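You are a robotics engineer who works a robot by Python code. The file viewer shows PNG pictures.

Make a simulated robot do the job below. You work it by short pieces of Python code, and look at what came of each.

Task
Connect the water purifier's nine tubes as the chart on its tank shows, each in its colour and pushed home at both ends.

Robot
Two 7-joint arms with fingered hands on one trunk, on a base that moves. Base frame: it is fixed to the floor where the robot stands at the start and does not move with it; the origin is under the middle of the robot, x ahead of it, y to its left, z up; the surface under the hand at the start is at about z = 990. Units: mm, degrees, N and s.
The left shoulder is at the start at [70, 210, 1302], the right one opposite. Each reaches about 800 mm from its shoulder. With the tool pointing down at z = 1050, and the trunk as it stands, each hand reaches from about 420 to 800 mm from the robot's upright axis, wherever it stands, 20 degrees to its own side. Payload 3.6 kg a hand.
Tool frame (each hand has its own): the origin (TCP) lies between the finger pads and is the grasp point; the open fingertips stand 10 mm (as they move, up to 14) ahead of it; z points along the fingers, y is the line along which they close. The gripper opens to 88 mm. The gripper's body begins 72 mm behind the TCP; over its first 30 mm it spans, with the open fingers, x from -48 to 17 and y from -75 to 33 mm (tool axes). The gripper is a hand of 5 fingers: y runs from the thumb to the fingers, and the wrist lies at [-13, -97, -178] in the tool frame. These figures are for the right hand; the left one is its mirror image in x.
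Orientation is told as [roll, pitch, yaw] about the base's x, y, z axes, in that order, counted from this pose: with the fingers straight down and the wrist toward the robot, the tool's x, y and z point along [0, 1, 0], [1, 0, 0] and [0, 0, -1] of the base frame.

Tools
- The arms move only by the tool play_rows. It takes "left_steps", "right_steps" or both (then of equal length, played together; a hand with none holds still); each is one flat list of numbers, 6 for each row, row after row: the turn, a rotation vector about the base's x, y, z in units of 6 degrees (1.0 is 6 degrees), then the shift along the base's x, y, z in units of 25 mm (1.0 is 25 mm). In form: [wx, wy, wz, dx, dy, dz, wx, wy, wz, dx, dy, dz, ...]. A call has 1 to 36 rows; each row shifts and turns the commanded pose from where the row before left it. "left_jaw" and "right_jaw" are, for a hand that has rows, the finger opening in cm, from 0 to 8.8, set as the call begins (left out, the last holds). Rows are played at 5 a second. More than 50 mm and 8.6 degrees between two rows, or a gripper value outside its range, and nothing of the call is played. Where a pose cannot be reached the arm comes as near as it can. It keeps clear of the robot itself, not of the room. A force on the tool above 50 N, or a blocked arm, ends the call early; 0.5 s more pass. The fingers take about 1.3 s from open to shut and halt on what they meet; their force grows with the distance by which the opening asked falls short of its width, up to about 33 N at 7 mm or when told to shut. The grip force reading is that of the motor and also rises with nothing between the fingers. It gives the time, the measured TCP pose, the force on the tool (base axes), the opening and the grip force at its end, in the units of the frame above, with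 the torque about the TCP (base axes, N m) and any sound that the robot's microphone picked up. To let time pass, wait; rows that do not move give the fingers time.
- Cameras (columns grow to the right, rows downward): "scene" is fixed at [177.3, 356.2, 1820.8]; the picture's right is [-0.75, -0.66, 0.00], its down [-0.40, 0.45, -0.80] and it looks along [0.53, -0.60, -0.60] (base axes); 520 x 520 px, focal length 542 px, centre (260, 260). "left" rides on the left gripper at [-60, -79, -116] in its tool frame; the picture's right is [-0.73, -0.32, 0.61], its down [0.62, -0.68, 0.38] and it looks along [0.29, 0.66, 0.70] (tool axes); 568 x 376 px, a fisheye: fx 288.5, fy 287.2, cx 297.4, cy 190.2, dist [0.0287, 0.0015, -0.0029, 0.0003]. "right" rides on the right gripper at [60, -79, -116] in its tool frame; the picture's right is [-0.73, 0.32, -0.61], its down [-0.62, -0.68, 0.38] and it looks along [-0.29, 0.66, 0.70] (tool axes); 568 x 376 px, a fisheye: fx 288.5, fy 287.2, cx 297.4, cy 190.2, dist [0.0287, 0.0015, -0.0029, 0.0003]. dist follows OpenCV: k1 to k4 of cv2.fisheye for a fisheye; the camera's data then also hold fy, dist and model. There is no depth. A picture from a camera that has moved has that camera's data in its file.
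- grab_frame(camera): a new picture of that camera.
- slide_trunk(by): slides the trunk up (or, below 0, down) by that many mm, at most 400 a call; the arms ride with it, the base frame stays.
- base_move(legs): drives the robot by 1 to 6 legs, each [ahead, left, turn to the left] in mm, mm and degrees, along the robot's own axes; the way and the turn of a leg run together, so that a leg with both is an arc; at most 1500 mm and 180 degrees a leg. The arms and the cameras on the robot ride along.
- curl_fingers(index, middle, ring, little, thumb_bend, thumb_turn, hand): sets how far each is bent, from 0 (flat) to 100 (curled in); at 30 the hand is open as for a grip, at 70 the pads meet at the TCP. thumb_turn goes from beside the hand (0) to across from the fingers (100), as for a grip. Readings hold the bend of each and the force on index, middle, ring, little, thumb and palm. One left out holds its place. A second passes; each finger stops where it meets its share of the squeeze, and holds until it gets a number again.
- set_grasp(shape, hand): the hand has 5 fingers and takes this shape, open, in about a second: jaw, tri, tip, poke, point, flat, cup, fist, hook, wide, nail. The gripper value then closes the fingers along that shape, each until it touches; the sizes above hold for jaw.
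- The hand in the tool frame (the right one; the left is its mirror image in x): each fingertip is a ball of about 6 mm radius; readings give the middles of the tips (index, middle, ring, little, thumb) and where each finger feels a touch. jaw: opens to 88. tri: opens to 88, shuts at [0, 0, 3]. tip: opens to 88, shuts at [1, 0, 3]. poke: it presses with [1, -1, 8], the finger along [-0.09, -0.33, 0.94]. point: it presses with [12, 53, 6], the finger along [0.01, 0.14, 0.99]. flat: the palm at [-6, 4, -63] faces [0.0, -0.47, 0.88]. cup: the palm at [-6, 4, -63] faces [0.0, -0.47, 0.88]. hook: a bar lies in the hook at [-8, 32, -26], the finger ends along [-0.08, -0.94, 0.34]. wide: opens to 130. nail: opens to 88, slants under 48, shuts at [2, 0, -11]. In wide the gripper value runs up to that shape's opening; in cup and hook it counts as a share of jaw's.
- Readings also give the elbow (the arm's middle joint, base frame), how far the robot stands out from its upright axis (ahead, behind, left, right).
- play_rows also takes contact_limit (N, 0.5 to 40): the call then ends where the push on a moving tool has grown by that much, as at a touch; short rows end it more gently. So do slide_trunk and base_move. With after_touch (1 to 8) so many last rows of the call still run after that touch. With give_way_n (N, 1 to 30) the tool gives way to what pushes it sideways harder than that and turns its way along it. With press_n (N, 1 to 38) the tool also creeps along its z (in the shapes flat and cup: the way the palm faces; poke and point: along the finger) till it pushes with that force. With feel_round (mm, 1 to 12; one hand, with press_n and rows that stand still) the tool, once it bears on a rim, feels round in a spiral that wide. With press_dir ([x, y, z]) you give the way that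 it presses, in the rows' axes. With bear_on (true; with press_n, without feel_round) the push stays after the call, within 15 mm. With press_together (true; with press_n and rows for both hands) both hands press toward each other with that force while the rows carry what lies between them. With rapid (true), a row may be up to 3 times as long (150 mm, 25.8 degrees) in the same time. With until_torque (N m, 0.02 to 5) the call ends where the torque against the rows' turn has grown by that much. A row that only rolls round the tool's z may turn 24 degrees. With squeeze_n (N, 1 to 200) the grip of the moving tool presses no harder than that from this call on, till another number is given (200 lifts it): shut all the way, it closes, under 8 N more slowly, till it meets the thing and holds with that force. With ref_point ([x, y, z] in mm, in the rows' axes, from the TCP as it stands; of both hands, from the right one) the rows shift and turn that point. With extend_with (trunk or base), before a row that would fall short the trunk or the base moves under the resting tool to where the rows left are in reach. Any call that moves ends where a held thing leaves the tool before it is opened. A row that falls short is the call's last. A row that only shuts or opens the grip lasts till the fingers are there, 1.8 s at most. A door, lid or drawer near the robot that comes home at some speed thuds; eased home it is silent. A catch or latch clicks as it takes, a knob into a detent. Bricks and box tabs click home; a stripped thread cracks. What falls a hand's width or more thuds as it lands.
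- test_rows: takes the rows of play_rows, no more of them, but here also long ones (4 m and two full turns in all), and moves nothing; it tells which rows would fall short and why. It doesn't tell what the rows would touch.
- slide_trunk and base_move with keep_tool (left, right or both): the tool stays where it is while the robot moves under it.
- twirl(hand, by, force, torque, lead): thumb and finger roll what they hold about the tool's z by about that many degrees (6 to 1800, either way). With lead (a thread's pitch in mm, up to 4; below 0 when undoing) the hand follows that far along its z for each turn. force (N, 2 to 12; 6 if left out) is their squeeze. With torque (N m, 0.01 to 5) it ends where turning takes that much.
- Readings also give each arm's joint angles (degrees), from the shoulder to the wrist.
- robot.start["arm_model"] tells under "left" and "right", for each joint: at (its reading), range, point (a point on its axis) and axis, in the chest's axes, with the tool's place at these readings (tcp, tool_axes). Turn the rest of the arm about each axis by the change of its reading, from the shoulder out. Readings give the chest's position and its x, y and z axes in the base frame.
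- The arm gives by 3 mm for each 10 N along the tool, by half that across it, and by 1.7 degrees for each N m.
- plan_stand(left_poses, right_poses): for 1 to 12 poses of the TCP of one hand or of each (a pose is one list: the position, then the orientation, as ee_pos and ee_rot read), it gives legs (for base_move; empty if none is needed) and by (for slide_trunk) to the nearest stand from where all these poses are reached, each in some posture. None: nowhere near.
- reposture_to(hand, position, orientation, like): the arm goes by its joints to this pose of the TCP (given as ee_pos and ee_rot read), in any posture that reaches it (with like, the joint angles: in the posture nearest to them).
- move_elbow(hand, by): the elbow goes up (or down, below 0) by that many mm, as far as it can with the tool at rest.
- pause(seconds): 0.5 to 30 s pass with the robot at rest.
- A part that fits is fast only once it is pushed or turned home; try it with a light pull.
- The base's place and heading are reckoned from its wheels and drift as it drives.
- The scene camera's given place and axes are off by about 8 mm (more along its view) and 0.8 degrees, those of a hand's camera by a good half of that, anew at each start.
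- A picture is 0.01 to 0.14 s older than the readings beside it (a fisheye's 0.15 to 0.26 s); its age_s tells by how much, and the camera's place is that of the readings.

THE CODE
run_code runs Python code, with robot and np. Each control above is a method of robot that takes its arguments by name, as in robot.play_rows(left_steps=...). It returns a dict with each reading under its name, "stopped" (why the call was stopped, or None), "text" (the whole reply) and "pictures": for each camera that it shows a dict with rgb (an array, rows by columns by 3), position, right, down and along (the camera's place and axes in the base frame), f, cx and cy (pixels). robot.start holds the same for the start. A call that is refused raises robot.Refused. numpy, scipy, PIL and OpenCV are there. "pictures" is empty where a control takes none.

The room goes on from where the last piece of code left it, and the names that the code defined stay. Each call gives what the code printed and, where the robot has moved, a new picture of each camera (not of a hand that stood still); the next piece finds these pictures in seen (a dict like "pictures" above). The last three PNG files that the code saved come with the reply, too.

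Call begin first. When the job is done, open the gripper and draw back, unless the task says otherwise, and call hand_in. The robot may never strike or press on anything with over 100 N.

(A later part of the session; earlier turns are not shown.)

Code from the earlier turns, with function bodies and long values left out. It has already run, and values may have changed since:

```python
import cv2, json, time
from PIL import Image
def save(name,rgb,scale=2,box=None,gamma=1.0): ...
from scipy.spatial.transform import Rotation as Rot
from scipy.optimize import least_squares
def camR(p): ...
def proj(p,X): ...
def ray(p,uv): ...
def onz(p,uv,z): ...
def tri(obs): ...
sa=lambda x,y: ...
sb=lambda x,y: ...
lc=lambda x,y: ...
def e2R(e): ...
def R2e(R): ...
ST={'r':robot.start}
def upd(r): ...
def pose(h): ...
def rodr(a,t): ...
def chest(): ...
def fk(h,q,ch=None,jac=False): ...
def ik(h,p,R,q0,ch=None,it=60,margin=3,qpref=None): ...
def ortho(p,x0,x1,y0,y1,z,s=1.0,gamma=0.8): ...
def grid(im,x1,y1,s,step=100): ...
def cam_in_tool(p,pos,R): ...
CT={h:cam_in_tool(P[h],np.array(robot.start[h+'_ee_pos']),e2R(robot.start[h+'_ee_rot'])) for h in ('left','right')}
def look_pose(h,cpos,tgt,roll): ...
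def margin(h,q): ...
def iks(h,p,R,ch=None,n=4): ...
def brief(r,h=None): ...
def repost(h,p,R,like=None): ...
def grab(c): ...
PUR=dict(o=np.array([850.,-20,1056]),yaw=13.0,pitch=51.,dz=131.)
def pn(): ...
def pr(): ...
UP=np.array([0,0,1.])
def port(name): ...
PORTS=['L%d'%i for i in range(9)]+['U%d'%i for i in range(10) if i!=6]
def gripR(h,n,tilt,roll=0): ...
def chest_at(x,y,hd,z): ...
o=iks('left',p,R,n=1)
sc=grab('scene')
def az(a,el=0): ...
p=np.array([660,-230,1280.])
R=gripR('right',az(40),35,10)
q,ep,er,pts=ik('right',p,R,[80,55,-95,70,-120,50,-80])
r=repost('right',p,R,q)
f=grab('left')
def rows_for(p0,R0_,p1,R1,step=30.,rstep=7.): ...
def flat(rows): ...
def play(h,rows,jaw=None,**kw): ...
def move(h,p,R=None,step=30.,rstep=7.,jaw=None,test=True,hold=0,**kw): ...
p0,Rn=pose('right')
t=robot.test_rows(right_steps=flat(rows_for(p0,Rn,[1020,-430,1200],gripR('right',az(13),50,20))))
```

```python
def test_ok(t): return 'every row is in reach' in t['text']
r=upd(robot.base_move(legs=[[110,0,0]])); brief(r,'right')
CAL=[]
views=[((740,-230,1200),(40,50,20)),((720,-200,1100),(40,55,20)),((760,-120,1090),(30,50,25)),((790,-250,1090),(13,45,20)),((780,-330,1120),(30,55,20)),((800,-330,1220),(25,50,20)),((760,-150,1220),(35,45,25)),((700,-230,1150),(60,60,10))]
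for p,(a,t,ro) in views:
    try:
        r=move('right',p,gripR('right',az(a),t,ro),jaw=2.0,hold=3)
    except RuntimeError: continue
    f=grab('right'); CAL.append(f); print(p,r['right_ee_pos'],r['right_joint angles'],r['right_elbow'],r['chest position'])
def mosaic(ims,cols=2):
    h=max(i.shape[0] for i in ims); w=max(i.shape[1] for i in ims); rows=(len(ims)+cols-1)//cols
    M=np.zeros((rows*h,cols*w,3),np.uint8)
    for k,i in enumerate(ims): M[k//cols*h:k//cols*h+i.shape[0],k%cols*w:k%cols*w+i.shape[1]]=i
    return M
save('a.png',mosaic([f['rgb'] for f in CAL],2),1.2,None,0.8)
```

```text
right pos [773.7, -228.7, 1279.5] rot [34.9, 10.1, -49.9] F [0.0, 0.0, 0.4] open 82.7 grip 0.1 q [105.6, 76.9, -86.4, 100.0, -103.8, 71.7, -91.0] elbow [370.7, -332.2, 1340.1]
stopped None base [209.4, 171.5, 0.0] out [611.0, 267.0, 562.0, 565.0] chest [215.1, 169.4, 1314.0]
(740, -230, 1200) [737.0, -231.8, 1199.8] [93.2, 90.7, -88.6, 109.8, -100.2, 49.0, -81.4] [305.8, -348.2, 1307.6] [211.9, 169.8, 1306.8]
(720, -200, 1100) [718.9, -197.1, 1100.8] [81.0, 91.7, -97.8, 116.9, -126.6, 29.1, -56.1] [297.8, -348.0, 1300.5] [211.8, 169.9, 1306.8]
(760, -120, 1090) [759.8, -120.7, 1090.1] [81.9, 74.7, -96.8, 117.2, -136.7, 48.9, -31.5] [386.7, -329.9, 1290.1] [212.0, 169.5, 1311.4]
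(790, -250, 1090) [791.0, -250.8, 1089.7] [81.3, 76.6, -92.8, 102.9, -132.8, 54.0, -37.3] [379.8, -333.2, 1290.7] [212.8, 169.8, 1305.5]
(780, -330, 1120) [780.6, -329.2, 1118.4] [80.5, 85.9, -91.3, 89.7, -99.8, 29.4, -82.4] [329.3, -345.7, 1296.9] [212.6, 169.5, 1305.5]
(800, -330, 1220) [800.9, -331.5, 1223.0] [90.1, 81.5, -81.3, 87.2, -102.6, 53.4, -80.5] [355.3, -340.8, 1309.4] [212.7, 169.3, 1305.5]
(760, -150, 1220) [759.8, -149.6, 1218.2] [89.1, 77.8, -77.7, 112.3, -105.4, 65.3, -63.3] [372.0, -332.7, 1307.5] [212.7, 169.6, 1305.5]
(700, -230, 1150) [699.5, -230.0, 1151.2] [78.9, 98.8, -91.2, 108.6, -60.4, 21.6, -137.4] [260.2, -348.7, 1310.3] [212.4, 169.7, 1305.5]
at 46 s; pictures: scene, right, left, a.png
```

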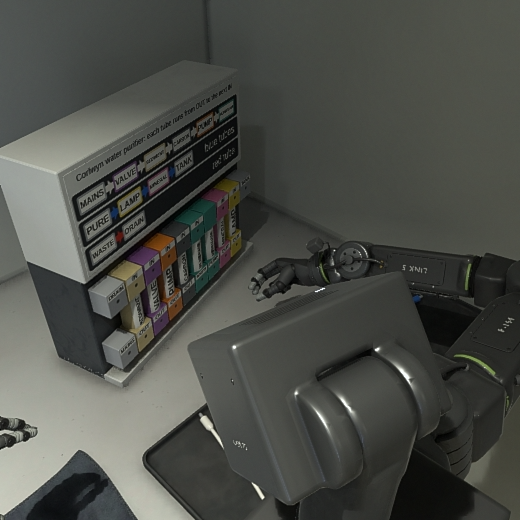

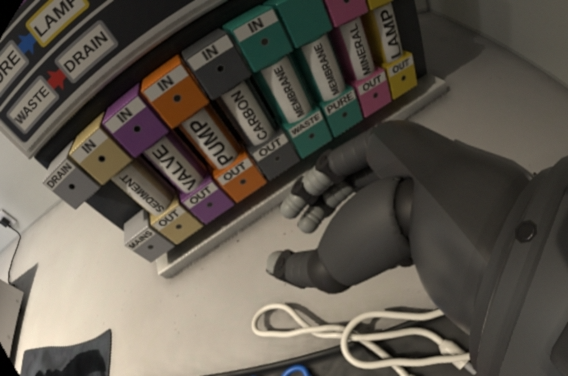

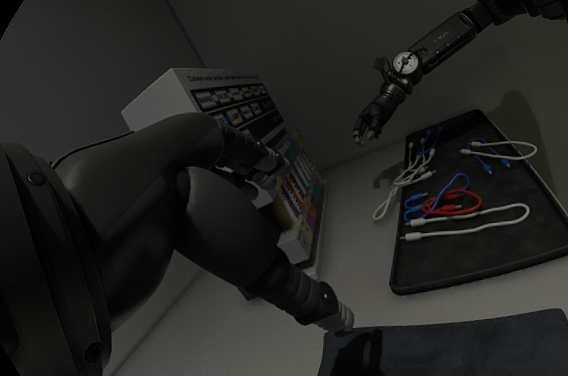

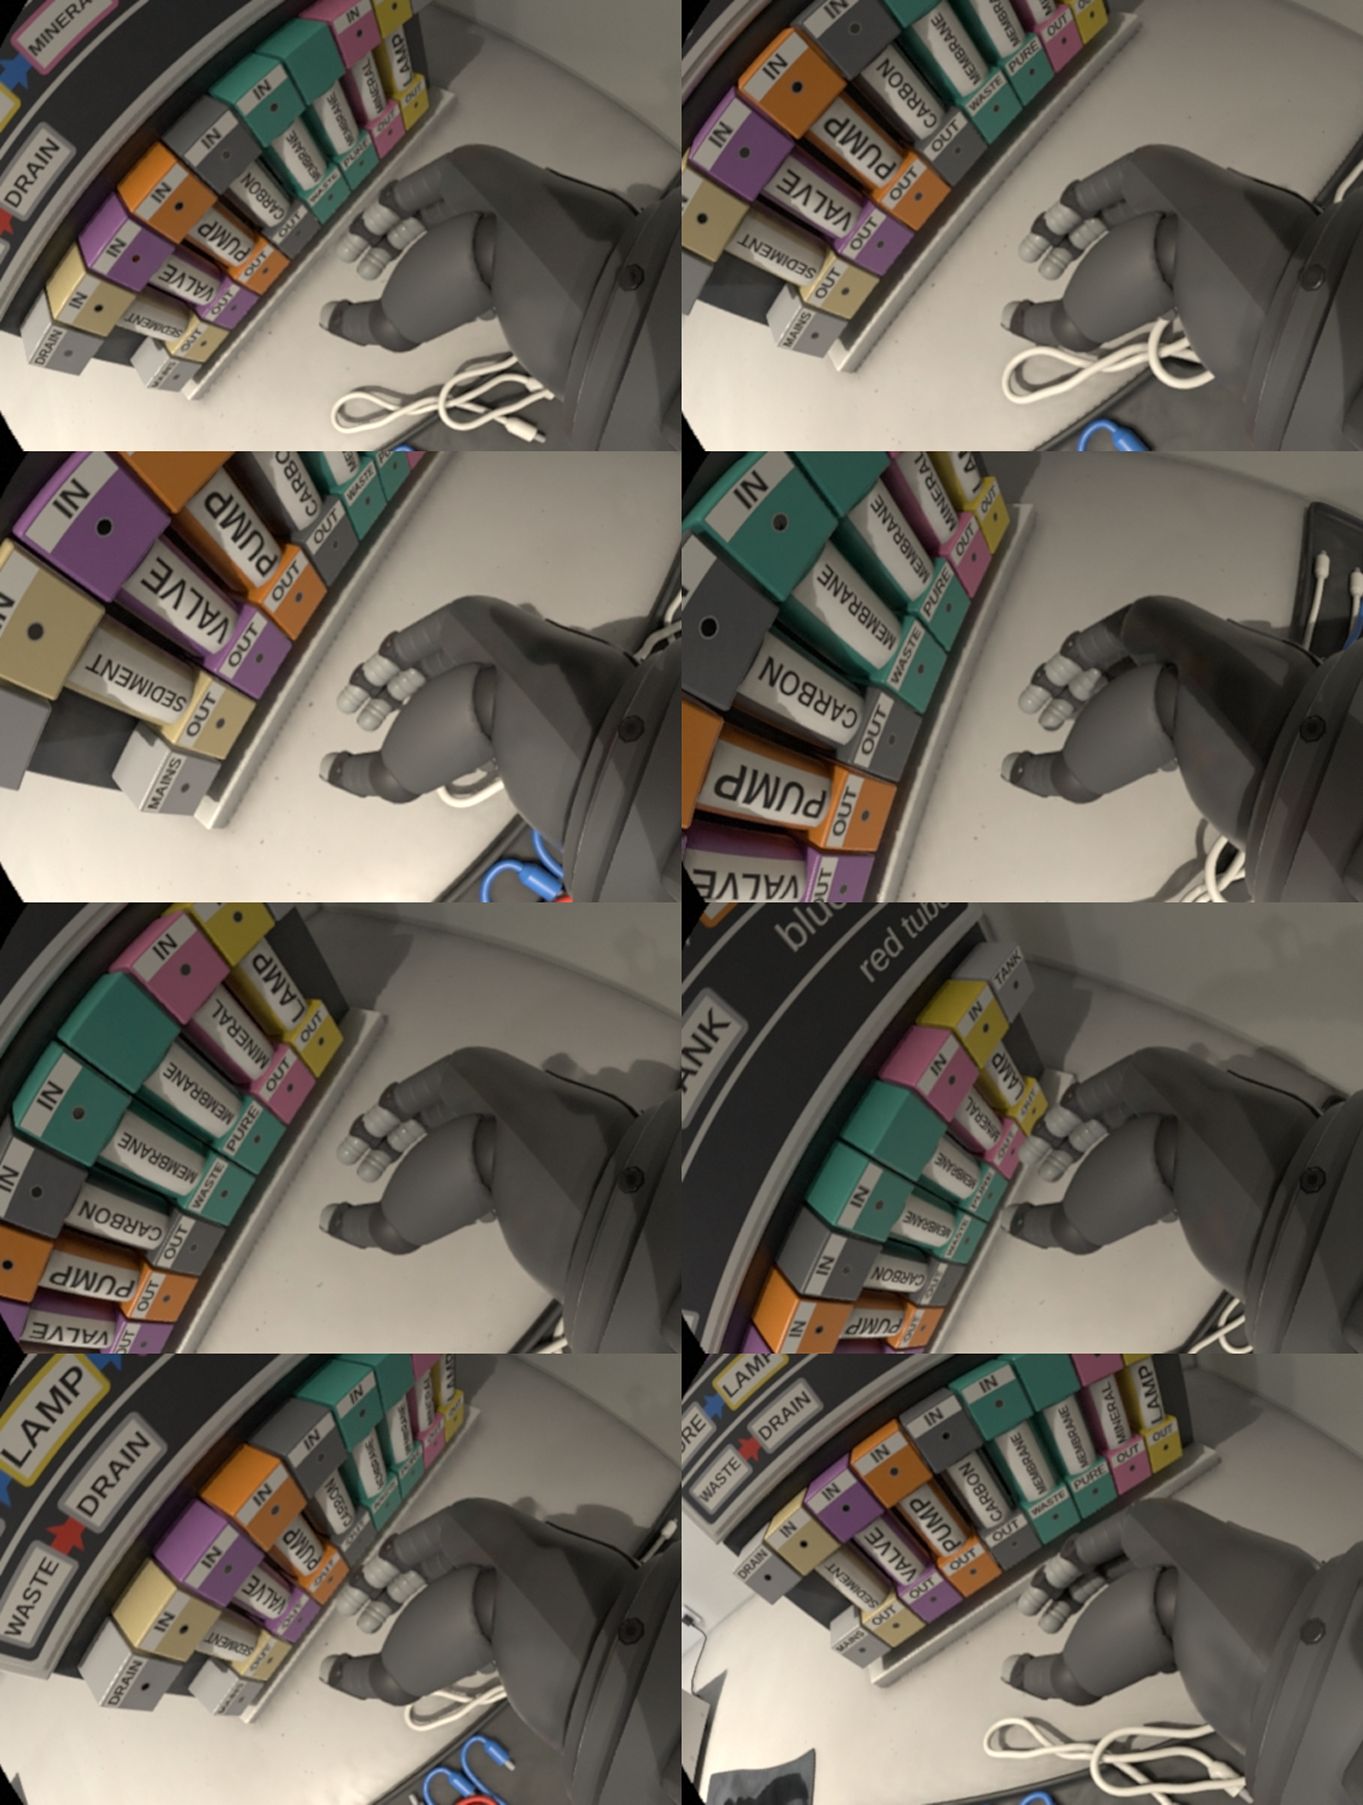

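```python
def mo(k,x,y): return ((x/1.2-0.5)-(k%2)*568,(y/1.2-0.5)-(k//2)*376)
clk={0:{'U0':(68,353),'U1':(98,308),'U3':(179,206),'U5':(274,106),'U7':(359,32),'L1':(203,343),'L3':(264,270),'L8':(416,104)},
1:{'U1':(702,218),'U3':(797,87),'L1':(845,291),'L3':(918,196),'L7':(1064,40)},
2:{'U1':(36,631),'U2':(104,526),'L1':(220,722),'L3':(298,597),'L0':(185,788)},
3:{'U5':(780,522),'U4':(708,627),'L3':(865,815),'L8':(995,517)},
4:{'U5':(79,1112),'U7':(185,969),'U8':(238,917),'L3':(166,1298),'L7':(290,1087),'L8':(321,1041)},
5:{'U3':(819,1329),'U7':(952,1080),'U8':(985,1027),'U9':(1014,984)},
6:{'U0':(145,1686),'U1':(183,1628),'U3':(275,1510),'U5':(362,1413)},
7:{'U0':(767,1577),'U1':(803,1543),'U3':(894,1471),'U7':(1100,1354),'L3':(974,1572),'L8':(1165,1446)}}
OBS=[(k,n,np.array(mo(k,*uv))) for k in clk for n,uv in clk[k].items()]
CT0={h:(np.array([s*60,-79,-116.]),CT[h][1]) for h,s in (('left',-1),('right',1))}
def withcam(f,ct=None,off=None):
    ct=ct or CTC[f['cam']]; p,R=f['tcp']; g=dict(f)
    Rc=R@ct[1]; g['position']=p+R@ct[0]+(0 if off is None else off); g['right'],g['down'],g['along']=Rc.T
    return g
for f in CAL: print(cam_in_tool(f,*f['tcp'])[0],np.degrees(Rot.from_matrix(cam_in_tool(f,*f['tcp'])[1]@CT['right'][1].T).as_rotvec()))
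def model_port(x,n):
    a=np.radians(x[3]); return x[:3]+np.array([np.sin(a),-np.cos(a),0])*x[4]*int(n[1])+UP*(x[5] if n[0]=='U' else 0)
def fit_cal(OBS,CAL,usecam=True):
    def cams(x):
        out=[]
        for f in CAL:
            g=dict(f); Rc=camR(f); g['position']=np.array(f['position'])+Rc@x[6:9]
            Rc=Rc@Rot.from_rotvec(np.radians(x[9:12])).as_matrix(); g['right'],g['down'],g['along']=Rc.T; out.append(g)
        return out
    def res(x):
        cs=cams(x); return np.r_[np.concatenate([proj(cs[k],model_port(x,n))[0]-uv for k,n,uv in OBS]),x[6:9]/10,x[9:12]/1]
    s=least_squares(res,np.r_[850,-20,1056,13,51,131,np.zeros(6)],loss='soft_l1')
    return s,cams(s.x)
s,cs=fit_cal(OBS,CAL); print(s.x,np.sqrt(np.mean(s.fun**2)))
for k in range(8): print(k,np.mean([proj(cs[k],model_port(s.x,n))[0]-uv for kk,n,uv in OBS if kk==k],0))
```

```text
[  58.79  -78.67 -115.  ] [-0.06  0.1   0.12]
[  59.28  -78.52 -115.66] [0.01 0.18 0.04]
[  60.09  -78.95 -116.17] [0.03 0.12 0.09]
[  60.36  -79.05 -115.31] [-0.12  0.1   0.08]
[  59.97  -78.08 -118.42] [0.04 0.13 0.25]
[  56.77  -80.08 -116.87] [0.02 0.16 0.19]
[  60.4   -79.93 -117.04] [ 0.06 -0.02  0.  ]
[  59.42  -79.14 -116.64] [ 0.07 -0.07  0.13]
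[ 837.12  -16.25 1056.03   12.73   50.21  130.42    0.65    5.03    0.4    -0.3     0.05    0.55] 0.7875215000350627
0 [-1.47  0.11]
1 [ 0.28 -0.69]
2 [-0.18 -0.12]
3 [0.18 0.32]
4 [-0.02  0.08]
5 [ 0.02 -0.66]
6 [0.78 0.5 ]
7 [0.62 0.3 ]
at 46 s; pictures: none, as the robot has not moved
```

```python
def setpur(x): PUR.update(o=np.array(x[:3]),yaw=x[3],pitch=x[4],dz=x[5])
setpur(s.x)
def rect(p,c,ex,ey,hw,hh,s):
    a=(np.arange(int(2*hw*s))+.5)/s-hw; b=(np.arange(int(2*hh*s))+.5)/s-hh
    A,B=np.meshgrid(a,b); X=c+A[...,None]*ex+B[...,None]*ey
    uv=proj(p,X.reshape(-1,3)).astype(np.float32)
    return cv2.remap(p['rgb'],uv[:,0].reshape(A.shape),uv[:,1].reshape(A.shape),cv2.INTER_CUBIC)
def find_hole(p,n,search=5,rad=3.1):
    c=port(n); uv=proj(p,c)[0]
    if not(10<uv[0]<p['rgb'].shape[1]-10 and 10<uv[1]<p['rgb'].shape[0]-10): return None
    S_=5; hw=search+6
    im=rect(p,c,pr(),-UP,hw,hw,S_).astype(np.float32)
    yy,xx=np.mgrid[-6*S_:6*S_,-6*S_:6*S_]+.5; rr=np.hypot(xx,yy)/S_
    T=np.clip((rr-rad)/1.2+.5,0,1).astype(np.float32)
    g=im.mean(2)
    m=cv2.matchTemplate(g,T,cv2.TM_CCOEFF_NORMED); _,mx,_,(i,j)=cv2.minMaxLoc(m)
    if min(i,j)==0 or i>=m.shape[1]-1 or j>=m.shape[0]-1: return None
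    di=.5*(m[j,i-1]-m[j,i+1])/(m[j,i-1]-2*m[j,i]+m[j,i+1]); dj=.5*(m[j-1,i]-m[j+1,i])/(m[j-1,i]-2*m[j,i]+m[j+1,i])
    a=(i+di)/S_-search; b=(j+dj)/S_-search
    return mx,np.array([a,-b]),proj(p,c+a*pr()-b*UP)[0]
OBS2=[]
for k in range(8):
    for n in PORTS:
        h=find_hole(cs[k],n)
        if h and h[0]>0.75: OBS2.append((k,n,h[2]))
print(len(OBS2))
def fit_cal2(OBS,CAL,x0,sp=0.8,sr=0.1):
    N=len(CAL)
    def cams(x):
        out=[]
        for k,f in enumerate(CAL):
            g=dict(f); Rc=camR(f); g['position']=np.array(f['position'])+Rc@x[6:9]+x[12+6*k:15+6*k]
            Rc=Rot.from_rotvec(np.radians(x[15+6*k:18+6*k])).as_matrix()@Rc@Rot.from_rotvec(np.radians(x[9:12])).as_matrix(); g['right'],g['down'],g['along']=Rc.T; out.append(g)
        return out
    def res(x):
        cs=cams(x); return np.r_[np.concatenate([proj(cs[k],model_port(x,n))[0]-uv for k,n,uv in OBS])/0.25,x[6:9]/4,x[9:12]/.5,(x[12:].reshape(N,6)/np.array([sp]*3+[sr]*3)).ravel()]
    s=least_squares(res,np.r_[x0[:12],np.zeros(6*N)],loss='soft_l1')
    return s,cams(s.x)
s2,cs=fit_cal2(OBS2,CAL,s.x); print(s2.x[:12]); print(s2.x[12:].reshape(-1,6)); print('rms px',0.25*np.sqrt(np.mean(s2.fun[:2*len(OBS2)]**2)))
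setpur(s2.x)
for n in PORTS:
    o=[(cs[k],uv) for k,m,uv in OBS2 if m==n]
    if len(o)>1:
        X,_=tri(o); d=X-port(n); print(n,len(o),np.array([d@pn(),d@pr(),d[2]]))
Image.fromarray(rect(cs[7],port('L4')+UP*80+pr()*25,pr(),-UP,270,150,2.5)).save('a.png')
```

```text
99
[ 836.8   -16.7  1058.75   12.79   50.08  129.95   -0.04    3.67   -1.03   -0.28   -0.01    0.49]
[[-0.42  1.11  2.22  0.05  0.03 -0.06]
 [-0.25 -0.66  0.7  -0.05 -0.03  0.01]
 [ 1.4   0.46 -0.63 -0.04 -0.03 -0.02]
 [-0.89 -0.15  0.62  0.16  0.03  0.13]
 [ 0.19  0.32  0.12 -0.03 -0.02  0.04]
 [ 1.35 -0.22 -0.36 -0.03  0.01  0.05]
 [-0.35 -0.06 -0.9   0.02  0.02 -0.06]
 [-0.03 -0.49 -0.57  0.04 -0.01 -0.09]]
rms px 0.06425535904244029
L0 5 [-0.18  0.07  0.1 ]
L1 5 [-0.03  0.01  0.01]
L2 6 [-0.05 -0.   -0.06]
L3 8 [ 0.04  0.01 -0.05]
L4 8 [ 0.1  -0.04  0.  ]
L5 8 [ 0.04  0.01 -0.05]
L6 8 [ 0.13  0.07 -0.17]
L7 7 [ 0.04  0.09 -0.02]
L8 7 [-0.08 -0.09  0.12]
U0 3 [ 0.07  0.01 -0.04]
U1 5 [0.02 0.02 0.  ]
U2 5 [-0.02 -0.    0.02]
U3 5 [ 0.02  0.01 -0.  ]
U4 7 [-0.12 -0.04  0.07]
U5 6 [-0.   -0.    0.02]
U7 3 [ 0.01  0.03 -0.03]
U8 2 [ 0.01  0.   -0.04]
at 46 s; pictures: a.png
```

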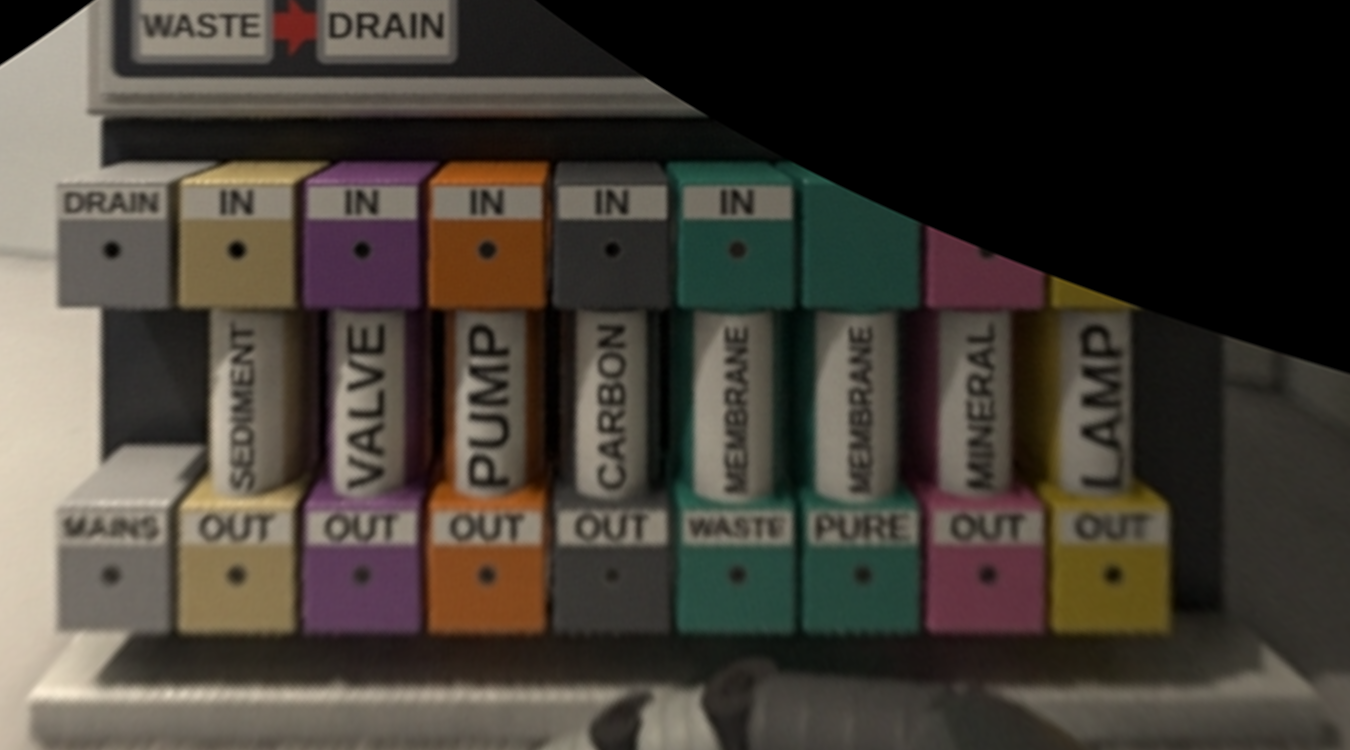

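```python
PUR['pitch']=50.; PUR['dz']=130.
CAMFIX={'right':s2.x[6:12].copy(),'left':np.zeros(6)}
def fixcam(f):
    if f['cam']=='scene': return f
    g=dict(f); Rc=camR(f); x=CAMFIX[f['cam']]; g['raw']={k:f[k] for k in ('position','right','down','along')}
    g['position']=np.array(f['position'])+Rc@x[:3]
    Rc=Rc@Rot.from_rotvec(np.radians(x[3:])).as_matrix(); g['right'],g['down'],g['along']=Rc.T; return g
def look(c='right'): return fixcam(grab(c))
V=[]
for p,(a,t,ro) in [((620,-300,1130),(60,10,20)),((590,-330,1070),(60,10,20)),((600,-320,1070),(20,10,25)),((570,-270,1070),(100,10,10))]:
    try: r=move('right',p,gripR('right',az(a),t,ro),jaw=2.0,hold=3)
    except RuntimeError: continue
    V.append(look()); print(p,r['right_ee_pos'],r['right_joint angles'],r['right_elbow'])
save('a.png',mosaic([f['rgb'] for f in V],2),1.3,None,0.8)
```

```text
(620, -300, 1130) [619.2, -301.0, 1129.5] [76.8, 96.1, -73.7, 106.9, -93.1, 73.9, -133.4] [275.4, -350.7, 1307.3]
(590, -330, 1070) [591.1, -329.0, 1071.1] [70.9, 101.1, -80.5, 106.3, -93.1, 61.4, -138.4] [252.1, -348.9, 1314.5]
(600, -320, 1070) [599.7, -320.2, 1068.2] [68.4, 98.7, -77.4, 109.9, -102.1, 71.1, -90.4] [263.2, -346.9, 1316.5]
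TEST: right hand would fall short: row 12 (row 12: joint 7 at its end (1 is at the shoulder); short by 4.0 mm and 6.0 degrees; another posture of the arm reaches the last pose; with extend_with the robot looks for a place from which the rows are in reach)
right fingertips at the last pose, as now bent (base frame): [[584.0, -260.0, 1065.0], [586.0, -273.0, 1063.0], [577.0, -298.0, 1112.0], [578.0, -309.0, 1116.0], [553.0, -272.0, 1070.0]]
at 52 s; pictures: scene, right, a.png
```

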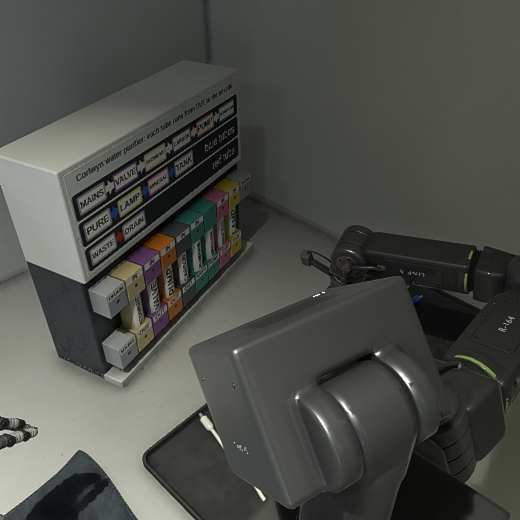

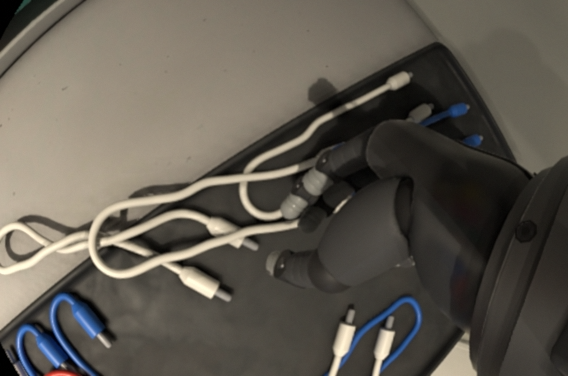

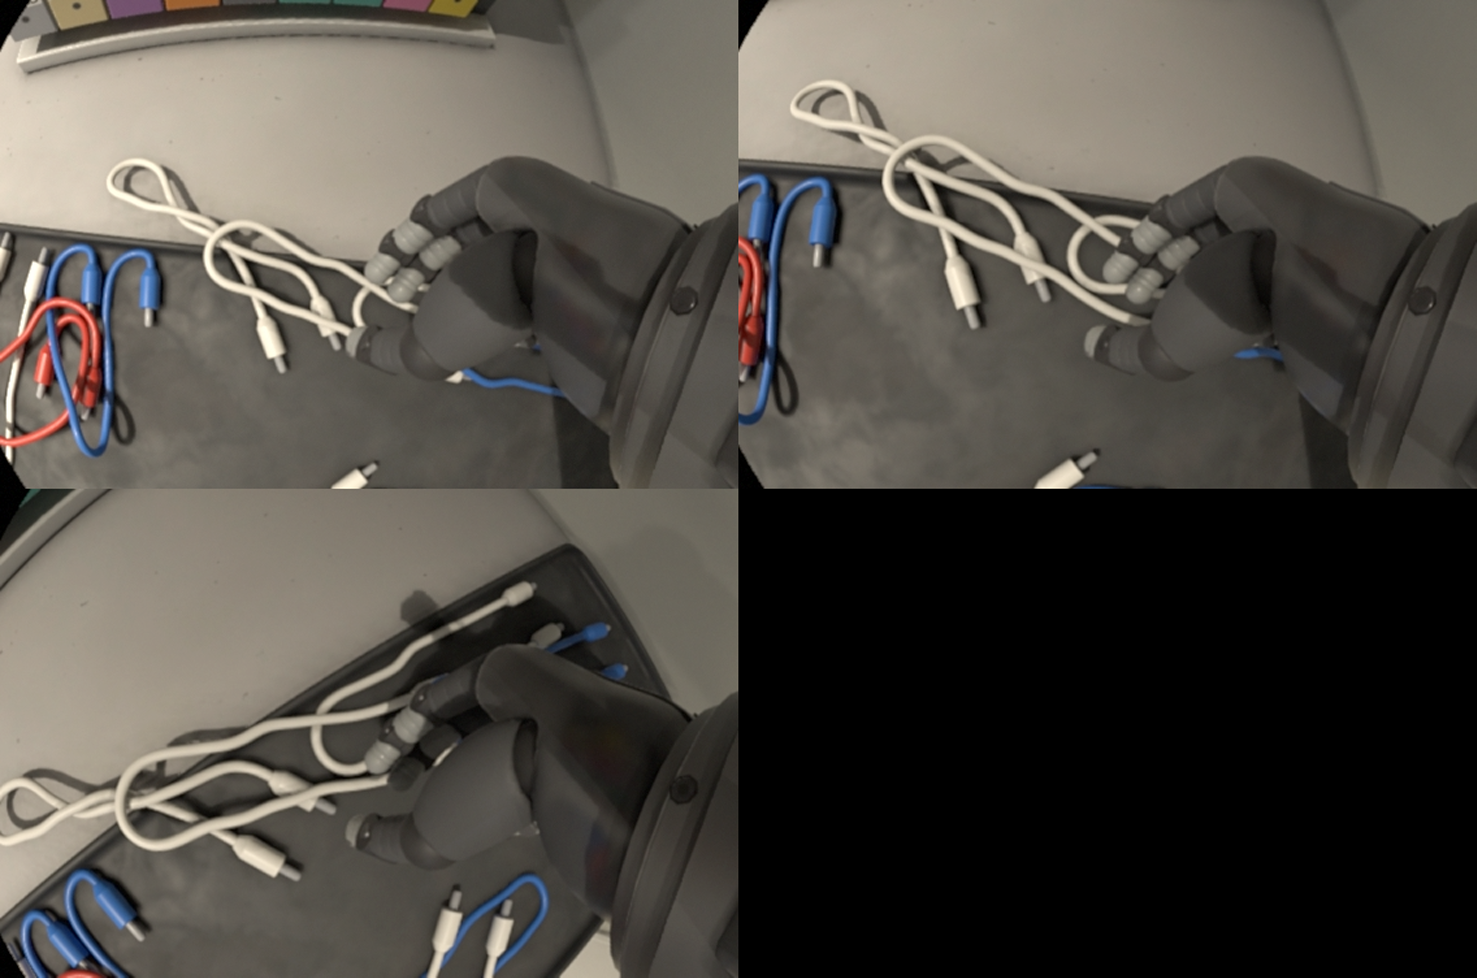

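```python
def mo2(k,x,y,s=1.3): return ((x/s-0.5)-(k%2)*568,(y/s-0.5)-(k//2)*376)
tipW,e=tri([(V[0],mo2(0,283,370)),(V[1],mo2(1,976,324)),(V[2],mo2(2,297,876))]); print(tipW,e)
tipB,e=tri([(V[0],mo2(0,151,324)),(V[1],mo2(1,820,264)),(V[2],mo2(2,142,938))]); print(tipB,e)
ims=[]
for c in (tipW+[20,8,0],tipB+[20,0,0]):
    for f in V:
        im=rect(f,c,np.array([0,-1.,0]),np.array([-1.,0,0]),35,35,6)
        for t in range(0,420,60): cv2.line(im,(t,0),(t,8),(0,255,0),1); cv2.line(im,(0,t),(8,t),(0,255,0),1)
        ims.append(im)
save('a.png',mosaic(ims,3),1,None,0.8)
```

```text
[ 582.95 -268.24 1001.06] [array([-0. , -0.9]), array([-0.9,  0.4]), array([ 1.2, -0. ])]
[ 610.69 -173.6  1004.76] [array([-0.2, -0.1]), array([-0.9, -0.5]), array([ 1.3, -0.4])]
at 52 s; pictures: a.png
```

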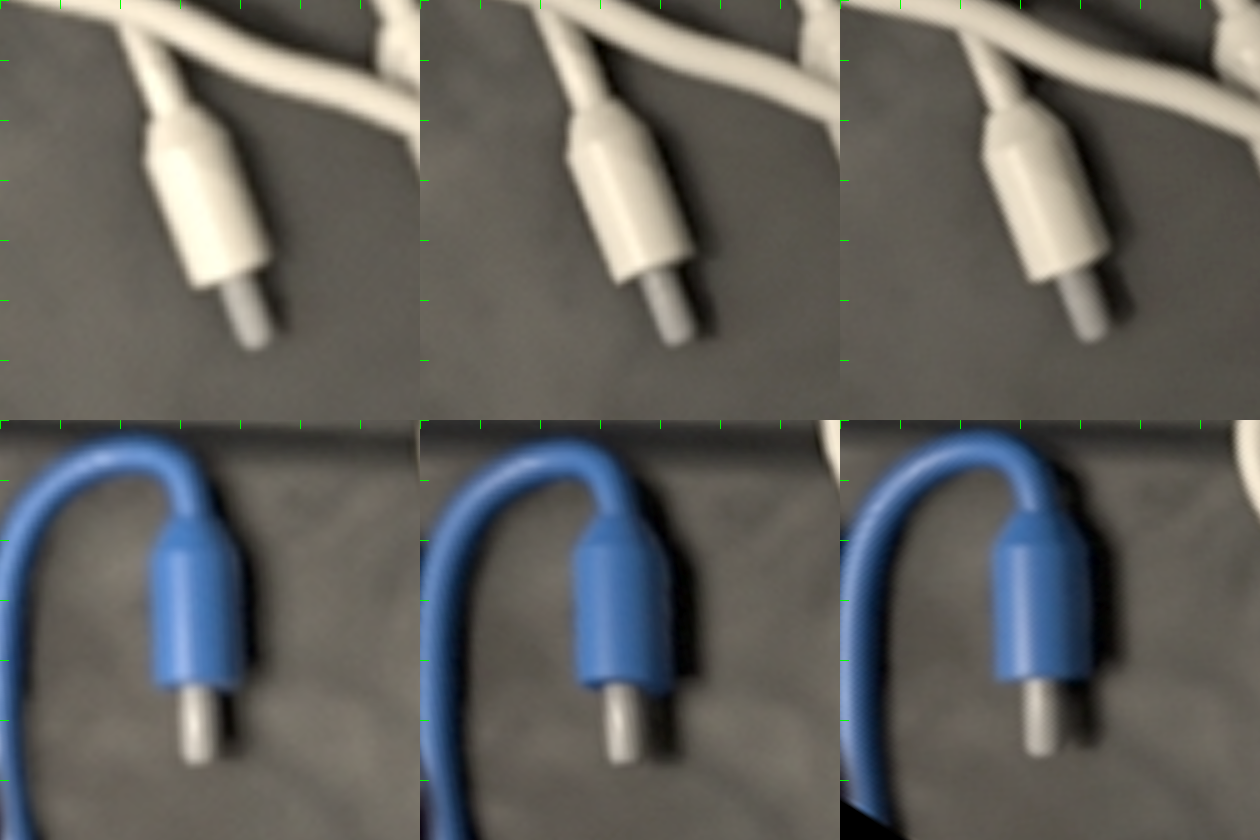

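```python
QA=np.array([80,60,-95,80,-125,50,-50.])
def ikA(p,R,stand,q0=QA):
    q,ep,er,pts=ik('right',np.array(p,float),R,q0,chest_at(*stand),it=35)
    return (margin('right',q).min() if ep<1.5 and er<.7 else -1),q,pts
def standmap(poses,xs=(0,80,160,240),ys=(350,280,210,140,70,0),z=1305,hd=0):
    for x in xs[::-1]:
        print('x',x,'  '.join('y%d:'%y+'/'.join('%d'%ikA(p,R,(x,y,hd,z))[0] for p,R in poses) for y in ys))
ps=[((655,-30,1003),gripR('right',az(-3),33,-6)),(port('L0')-12*pn(),gripR('right',pn(),35,20)),(port('L0')-80*pn(),gripR('right',pn(),35,20))]
standmap(ps); print(); standmap(ps,z=1400); print(); standmap(ps,z=1200)
```

```text
x 240 y350:-1/19/18  y280:-1/14/10  y210:-1/11/6  y140:-1/10/7  y70:-1/11/9  y0:-1/12/11
x 160 y350:-1/24/21  y280:-1/20/16  y210:-1/17/12  y140:-1/15/11  y70:-1/14/12  y0:-1/13/12
x 80 y350:3/29/26  y280:3/26/22  y210:-1/23/18  y140:-1/20/16  y70:-1/18/15  y0:-1/10/13
x 0 y350:7/-1/19  y280:5/-1/28  y210:3/-1/25  y140:3/-1/22  y70:3/-1/20  y0:-1/-1/-1

x 240 y350:-1/26/20  y280:-1/21/16  y210:-1/16/11  y140:-1/13/8  y70:-1/12/9  y0:-1/12/10
x 160 y350:3/34/29  y280:-1/28/24  y210:-1/24/18  y140:-1/20/15  y70:-1/18/13  y0:-1/17/13
x 80 y350:6/-1/36  y280:3/31/31  y210:3/33/26  y140:3/30/22  y70:-1/9/20  y0:-1/-1/18
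x 0 y350:15/-1/-1  y280:10/-1/-1  y210:6/-1/19  y140:3/-1/13  y70:3/-1/-1  y0:-1/-1/-1

x 240 y350:4/9/6  y280:-1/7/3  y210:-1/8/4  y140:3/9/6  y70:4/11/9  y0:-1/11/11
x 160 y350:-1/15/11  y280:-1/13/9  y210:-1/12/9  y140:-1/12/10  y70:3/11/10  y0:3/10/11
x 80 y350:-1/20/17  y280:-1/17/14  y210:-1/15/13  y140:-1/14/12  y70:-1/12/12  y0:-1/10/11
x 0 y350:3/-1/21  y280:3/-1/19  y210:3/-1/16  y140:3/-1/14  y70:-1/-1/12  y0:-1/-1/-1
at 52 s; pictures: none, as the robot has not moved
```

```python
r=move('right',(680,-250,1180),gripR('right',az(30),35,15)); 
r=upd(robot.base_move(legs=[[-190,0,0]]))
r=upd(robot.slide_trunk(by=85)); brief(r)
b=np.array(r['robot x, y, heading'])
for roll in range(-180,180,45):
    p,R=look_pose('left',np.array([b[0]+330,b[1]+330,1450.]),[b[0]+500,b[1]+1000,1100],roll)
    o=iks('left',p,R,n=0)
    print(roll,p,R2e(R),[(round(m),q.round(),pts[3].round()) for m,q,pts in o[:1]])
```

```text
left pos [440.1, 277.0, 1320.8] rot [-17.6, -33.3, -64.0] F [-0.1, -0.4, -0.3] open 87.8 grip 0.0 q [67.2, 69.8, -59.3, 121.7, 132.7, -41.2, -31.0] elbow [215.3, 658.2, 1346.6]
right pos [490.6, -248.7, 1264.6] rot [34.9, 15.1, -59.8] F [0.2, 0.6, -0.4] open 19.1 grip 0.0 q [70.6, 96.5, -64.2, 120.1, -108.6, 64.3, -75.2] elbow [84.1, -346.7, 1397.3]
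stopped None base [17.2, 170.4, 0.0] out [496.0, 267.0, 561.0, 582.0] chest [21.9, 169.8, 1384.6]
-180 [ 381.34  641.39 1407.2 ] [93.6  64.94 26.66] []
-135 [ 399.77  633.51 1401.05] [-147.72   68.34  119.78] [(3, array([ 46., -20.,  24., 124.,  87.,  78.,   4.]), array([ 318.,  288., 1199.]))]
-90 [ 406.52  623.   1384.22] [-106.51   35.61  132.9 ] [(7, array([ 30., -16.,  18., 137., 102.,  73., -41.]), array([ 264.,  304., 1142.]))]
-45 [ 397.64  616.02 1366.55] [-80.24   3.89 121.07] []
0 [ 378.33  616.67 1358.41] [-46.5  -18.22  95.46] []
45 [ 359.91  624.56 1364.56] [ -4.21 -19.64  59.96] []
90 [ 353.16  635.06 1381.39] [30.88  0.63 32.69] [(7, array([ 19., 140., -12., 130.,  88., -74.,  55.]), array([  41.,  583., 1613.]))]
135 [ 362.04  642.04 1399.06] [57.42 31.7  19.29] []
at 57 s; pictures: scene, right, left
```

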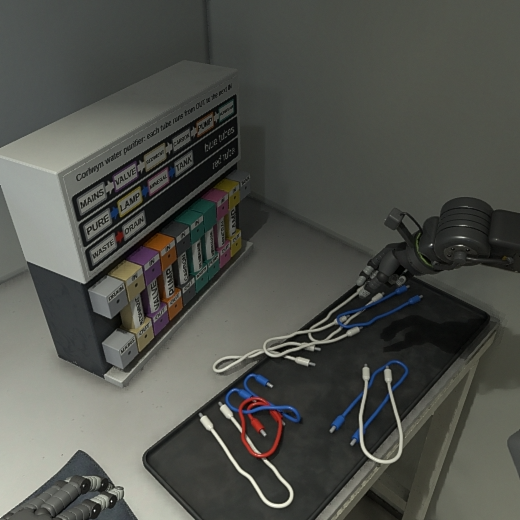

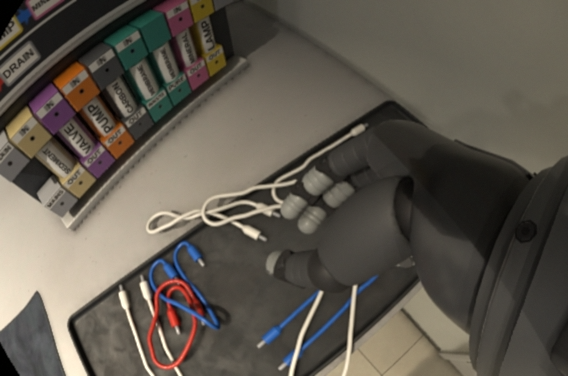

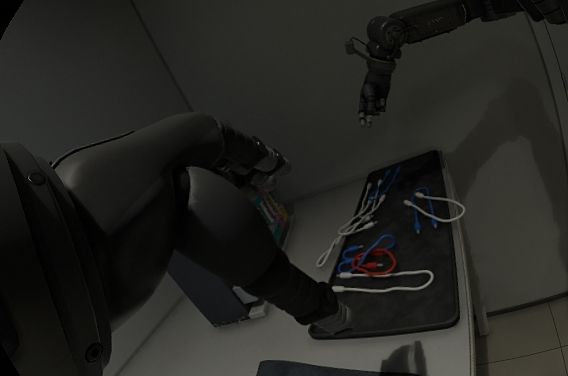

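```python
best=[]
for roll in range(-180,180,45):
    p,R=look_pose('left',np.array([b[0]+430,b[1]+170,1420.]),[b[0]+700,b[1]+700,1100],roll)
    o=iks('left',p,R,n=0)
    print(roll,p,R2e(R),[(round(m),q.round(),pts[3].round()) for m,q,pts in o[:1]])
    if o: best.append((o[0][0],p,R,o[0][1]))
```

```text
-180 [ 511.13  469.38 1373.61] [90.97 65.85 11.51] []
-135 [ 527.29  457.49 1367.54] [-144.92   69.34  109.64] []
-90 [ 531.37  445.38 1350.92] [-105.02   36.37  121.01] []
-45 [ 520.97  440.15 1333.48] [-79.23   4.89 108.39] [(3, array([ 19., -20.,  -9., 130., 106.,  78., -72.]), array([ 212.,  273., 1123.]))]
0 [ 502.19  444.86 1325.44] [-46.   -16.87  82.55] []
45 [ 486.03  456.76 1331.51] [ -4.62 -18.27  47.34] [(4, array([-19., 143.,  26., 134.,  71., -76., 127.]), array([ 198.,  557., 1614.]))]
90 [ 481.96  468.87 1348.13] [29.91  1.67 19.91] []
135 [ 492.35  474.1  1365.57] [56.02 32.48  5.79] []
at 57 s; pictures: none, as the robot has not moved
```

```python
for roll in range(-180,180,30):
    p,R=look_pose('right',np.array([520,-130,1400.]),[520,800,1200],roll)
    o=iks('right',p,R,n=0)
    print(roll,p,R2e(R),[(round(m),q.round(),pts[3].round()) for m,q,pts in o[:1]])
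```

```text
-180 [ 522.49   22.76 1395.19] [-112.45   53.41  122.91] [(29, array([ 75.,  72., -62., 115., -44.,  43., -10.]), array([ 207., -323., 1368.]))]
-150 [ 535.87   21.72 1390.38] [-81.69  33.75 138.25] [(31, array([107.,  68., -94., 108., -35.,  50.,  15.]), array([ 227., -312., 1425.]))]
-120 [ 544.99   19.42 1379.68] [-61.02  11.33 139.95] [(20, array([ 112.,   60., -100.,   96.,  -29.,   61.,   38.]), array([ 257., -290., 1447.]))]
-90 [ 547.42   16.47 1365.95] [-41.08 -10.27 133.69] [(9, array([ 113.,   52., -106.,   83.,  -18.,   72.,   57.]), array([ 287., -263., 1461.]))]
-60 [ 542.5    13.66 1352.87] [-16.15 -27.91 118.87] []
-30 [ 531.55   11.74 1343.95] [ 17.17 -36.54  94.24] []
0 [ 517.51   11.23 1341.58] [ 52.32 -31.75  67.61] []
30 [ 504.13   12.26 1346.39] [ 79.69 -16.19  49.76] [(3, array([ 84.,  53., -89.,  76.,   0.,  78., 156.]), array([ 296., -266., 1363.]))]
60 [ 495.01   14.57 1357.1 ] [100.57   4.61  41.15] [(9, array([  44.,   48.,  -31.,   88.,  -31.,   72., -153.]), array([ 260., -255., 1246.]))]
90 [ 492.58   17.52 1370.83] [120.32  27.07  40.24] [(28, array([  49.,   63.,  -48.,  101.,  -15.,   53., -135.]), array([ 222., -302., 1297.]))]
120 [ 497.5    20.33 1383.9 ] [146.54  48.15  50.24] [(33, array([  57.,   72.,  -58.,  111.,  -14.,   40., -105.]), array([ 198., -323., 1335.]))]
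150 [ 508.45   22.25 1392.82] [-166.39   60.71   83.03] [(27, array([ 37.,  64., -24., 117., 129., -46., 141.]), array([ 200., -308., 1285.]))]
at 57 s; pictures: none, as the robot has not moved
```

```python
p,R=look_pose('right',np.array([520,-150,1400.]),[450,800,1200],120)
q,ep,er,pts=ik('right',p,R,[57,72,-58,111,-14,40,-105]); print(q,ep,er)
r=repost('right',p,R,q); brief(r,'right')
f=look(); FL=f
def pin(p,tgt,fov=100,W=900,H=700,gamma=.8):
    o=np.array(p['position']); a=np.array(tgt,float)-o; a/=np.linalg.norm(a)
    r_=np.cross(a,UP); r_/=np.linalg.norm(r_); d=np.cross(a,r_); hw=100*np.tan(np.radians(fov/2))
    im=rect(p,o+100*a,r_,d,hw,hw*H/W,W/2/hw); return (255*(im/255.)**gamma).astype(np.uint8)
Image.fromarray(pin(f,[450,800,1200],110)).save('a.png')
```

```text
[  50.08   72.44  -48.74  108.19  -14.71   49.8  -103.84] 2.5421149729252077e-13 7.525782878687811e-15
Traceback (most recent call last):
  File "code21", line 4, in <module>
    r=repost('right',p,R,q); brief(r,'right')
  File "code6", line 8, in repost
    return upd(robot.reposture_to(hand=h,position=[float(x) for x in p],orientation=[float(x) for x in R2e(R)],**kw))
               ~~~~~~~~~~~~~~~~~~^^^^^^^^^^^^^^^^^^^^^^^^^^^^^^^^^^^^^^^^^^^^^^^^^^^^^^^^^^^^^^^^^^^^^^^^^^^^^^^^^^^
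Refused: it found no way there; nothing moved
at 57 s; pictures: scene
```

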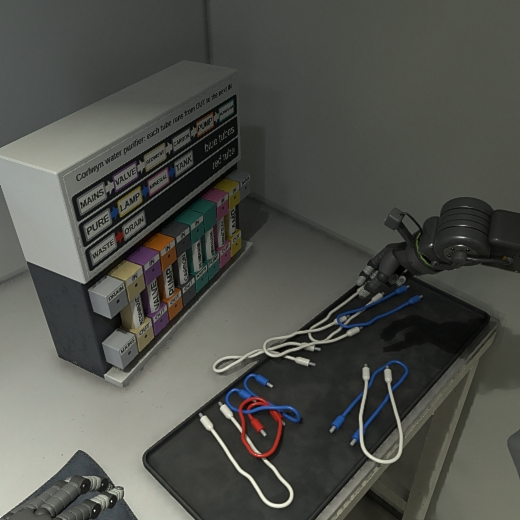

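```python
def path_rows(p0,Rn,poses,step=30.,rstep=7.):
    rows=[]
    for p,R in poses:
        rows+=rows_for(p0,Rn,p,R,step,rstep); p0,Rn=np.array(p,float),R
    return rows
def jpath(h,q1,n=10):
    q0=np.array(ST['r'][h+'_joint angles']); return [fk(h,q0+(q1-q0)*k/n)[:2] for k in range(1,n+1)]
def test(h,poses):
    p0,Rn=pose(h); rows=path_rows(p0,Rn,poses,45,8.4)
    if len(rows)>36: rows=path_rows(p0,Rn,poses,1000,60)
    t=robot.test_rows(**{h+'_steps':flat(rows)}); ok=test_ok(t)
    if not ok: print('TEST:',t['text'].split('\n')[0])
    return ok
def follow(h,poses,step=30.,rstep=7.,jaw=None,hold=0,check=True,**kw):
    if check and not test(h,poses): raise RuntimeError('not reachable')
    p0,Rn=pose(h); return play(h,path_rows(p0,Rn,poses,step,rstep)+[[0]*6]*hold,jaw,**kw)
ps=jpath('right',q); print(np.array([p for p,R in ps]))
r=follow('right',ps,hold=2); brief(r,'right')
f=look(); FL=f
def pin(p,tgt,fov=100,W=900,H=700,gamma=.8):
    o=np.array(p['position']); a=np.array(tgt,float)-o; a/=np.linalg.norm(a)
    r_=np.cross(a,UP); r_/=np.linalg.norm(r_); d=np.cross(a,r_); hw=100*np.tan(np.radians(fov/2))
    im=rect(p,o+100*a,r_,d,hw,hw*H/W,W/2/hw); return (255*(im/255.)**gamma).astype(np.uint8)
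Image.fromarray(pin(f,[450,800,1200],110)).save('a.png')
```

```text
[[ 488.49 -209.   1258.3 ]
 [ 486.52 -171.62 1255.64]
 [ 483.4  -135.79 1258.58]
 [ 479.84 -102.57 1266.85]
 [ 476.57  -72.94 1279.93]
 [ 474.3   -47.75 1297.08]
 [ 473.66  -27.67 1317.32]
 [ 475.23  -13.17 1339.51]
 [ 479.43   -4.49 1362.4 ]
 [ 486.51   -1.65 1384.64]]
right pos [486.1, -1.9, 1385.4] rot [147.0, 48.1, 54.5] F [0.1, 0.1, 0.0] open 19.1 grip 0.1 q [60.8, 75.0, -62.2, 109.0, -8.6, 48.3, -109.1] elbow [185.4, -328.4, 1348.0]
stopped None base [17.2, 170.4, 0.0] out [516.0, 267.0, 562.0, 569.0] chest [22.2, 170.0, 1387.2]
at 62 s; pictures: scene, right, a.png
```

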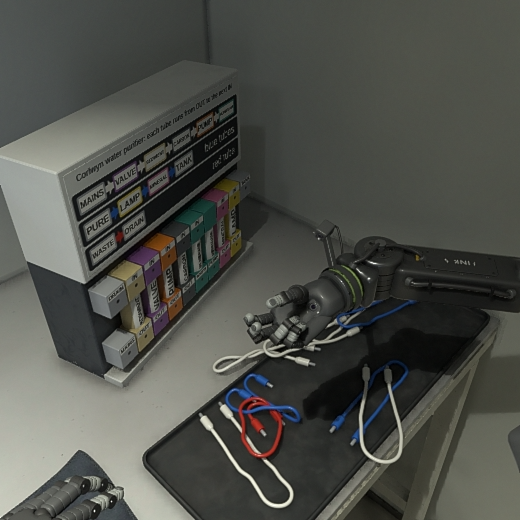

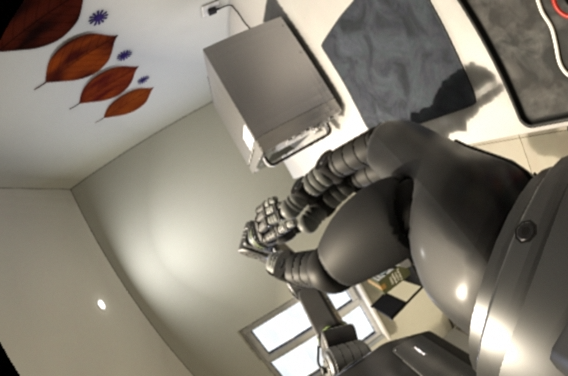

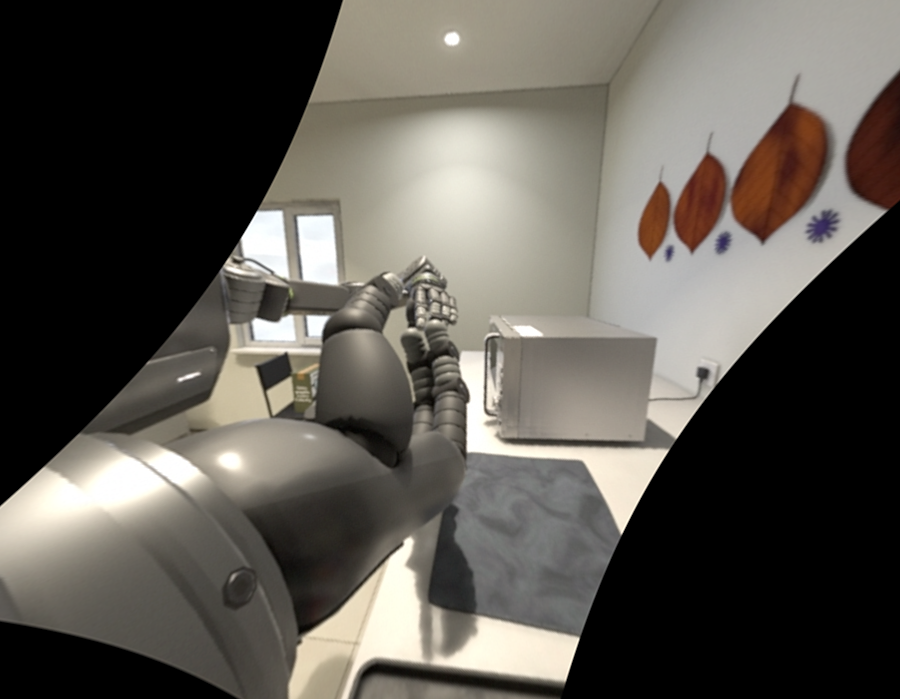

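```python
ps=jpath('right',np.array([70.6, 90, -64.2, 105, -108.6, 64.3, -75.2])); print(ps[-1][0])
r=follow('right',ps); 
r=upd(robot.base_move(legs=[[-15,170,0]])); brief(r)
GOFF=np.array([0,0,3.])
def tcp_for(front,u,R,back=13.5): return np.array(front,float)-back*np.array(u)-R@GOFF
u=az(-3); Rg=gripR('right',u,33,-6)
r=move('right',(640,-40,1120),gripR('right',az(20),25,10),jaw=3.2,hold=2); V=[look()]
r=move('right',tcp_for((668,-30,1002),u,Rg)+UP*50,Rg,hold=3); V.append(look()); brief(r,'right')
save('a.png',mosaic([f['rgb'] for f in V],2),1.3,None,0.8)
```

```text
[ 533.88 -300.44 1265.1 ]
left pos [425.3, 444.6, 1321.5] rot [-17.4, -33.2, -64.2] F [-0.2, 0.0, 0.0] open 87.8 grip 0.0 q [66.9, 69.9, -59.5, 121.8, 132.8, -40.9, -31.5] elbow [199.8, 830.3, 1351.8]
right pos [516.5, -133.5, 1265.4] rot [36.9, 18.4, -68.2] F [0.3, 0.2, -0.2] open 19.1 grip 0.1 q [71.4, 90.1, -64.6, 105.5, -108.5, 64.8, -75.2] elbow [99.2, -178.0, 1389.8]
stopped None base [2.9, 341.7, -0.2] out [537.0, 267.0, 560.0, 576.0] chest [6.5, 338.3, 1388.2]
right pos [654.6, -29.5, 1054.3] rot [33.1, -6.1, -92.9] F [0.1, -1.4, -0.2] open 30.2 grip 0.0 q [71.0, 39.2, -96.9, 71.8, -152.6, 80.3, -26.2] elbow [313.0, -41.8, 1304.1]
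stopped None base [2.9, 341.7, -0.2] out [668.0, 267.0, 563.0, 450.0] chest [8.0, 340.2, 1389.2]
at 74 s; pictures: scene, right, left, a.png
```

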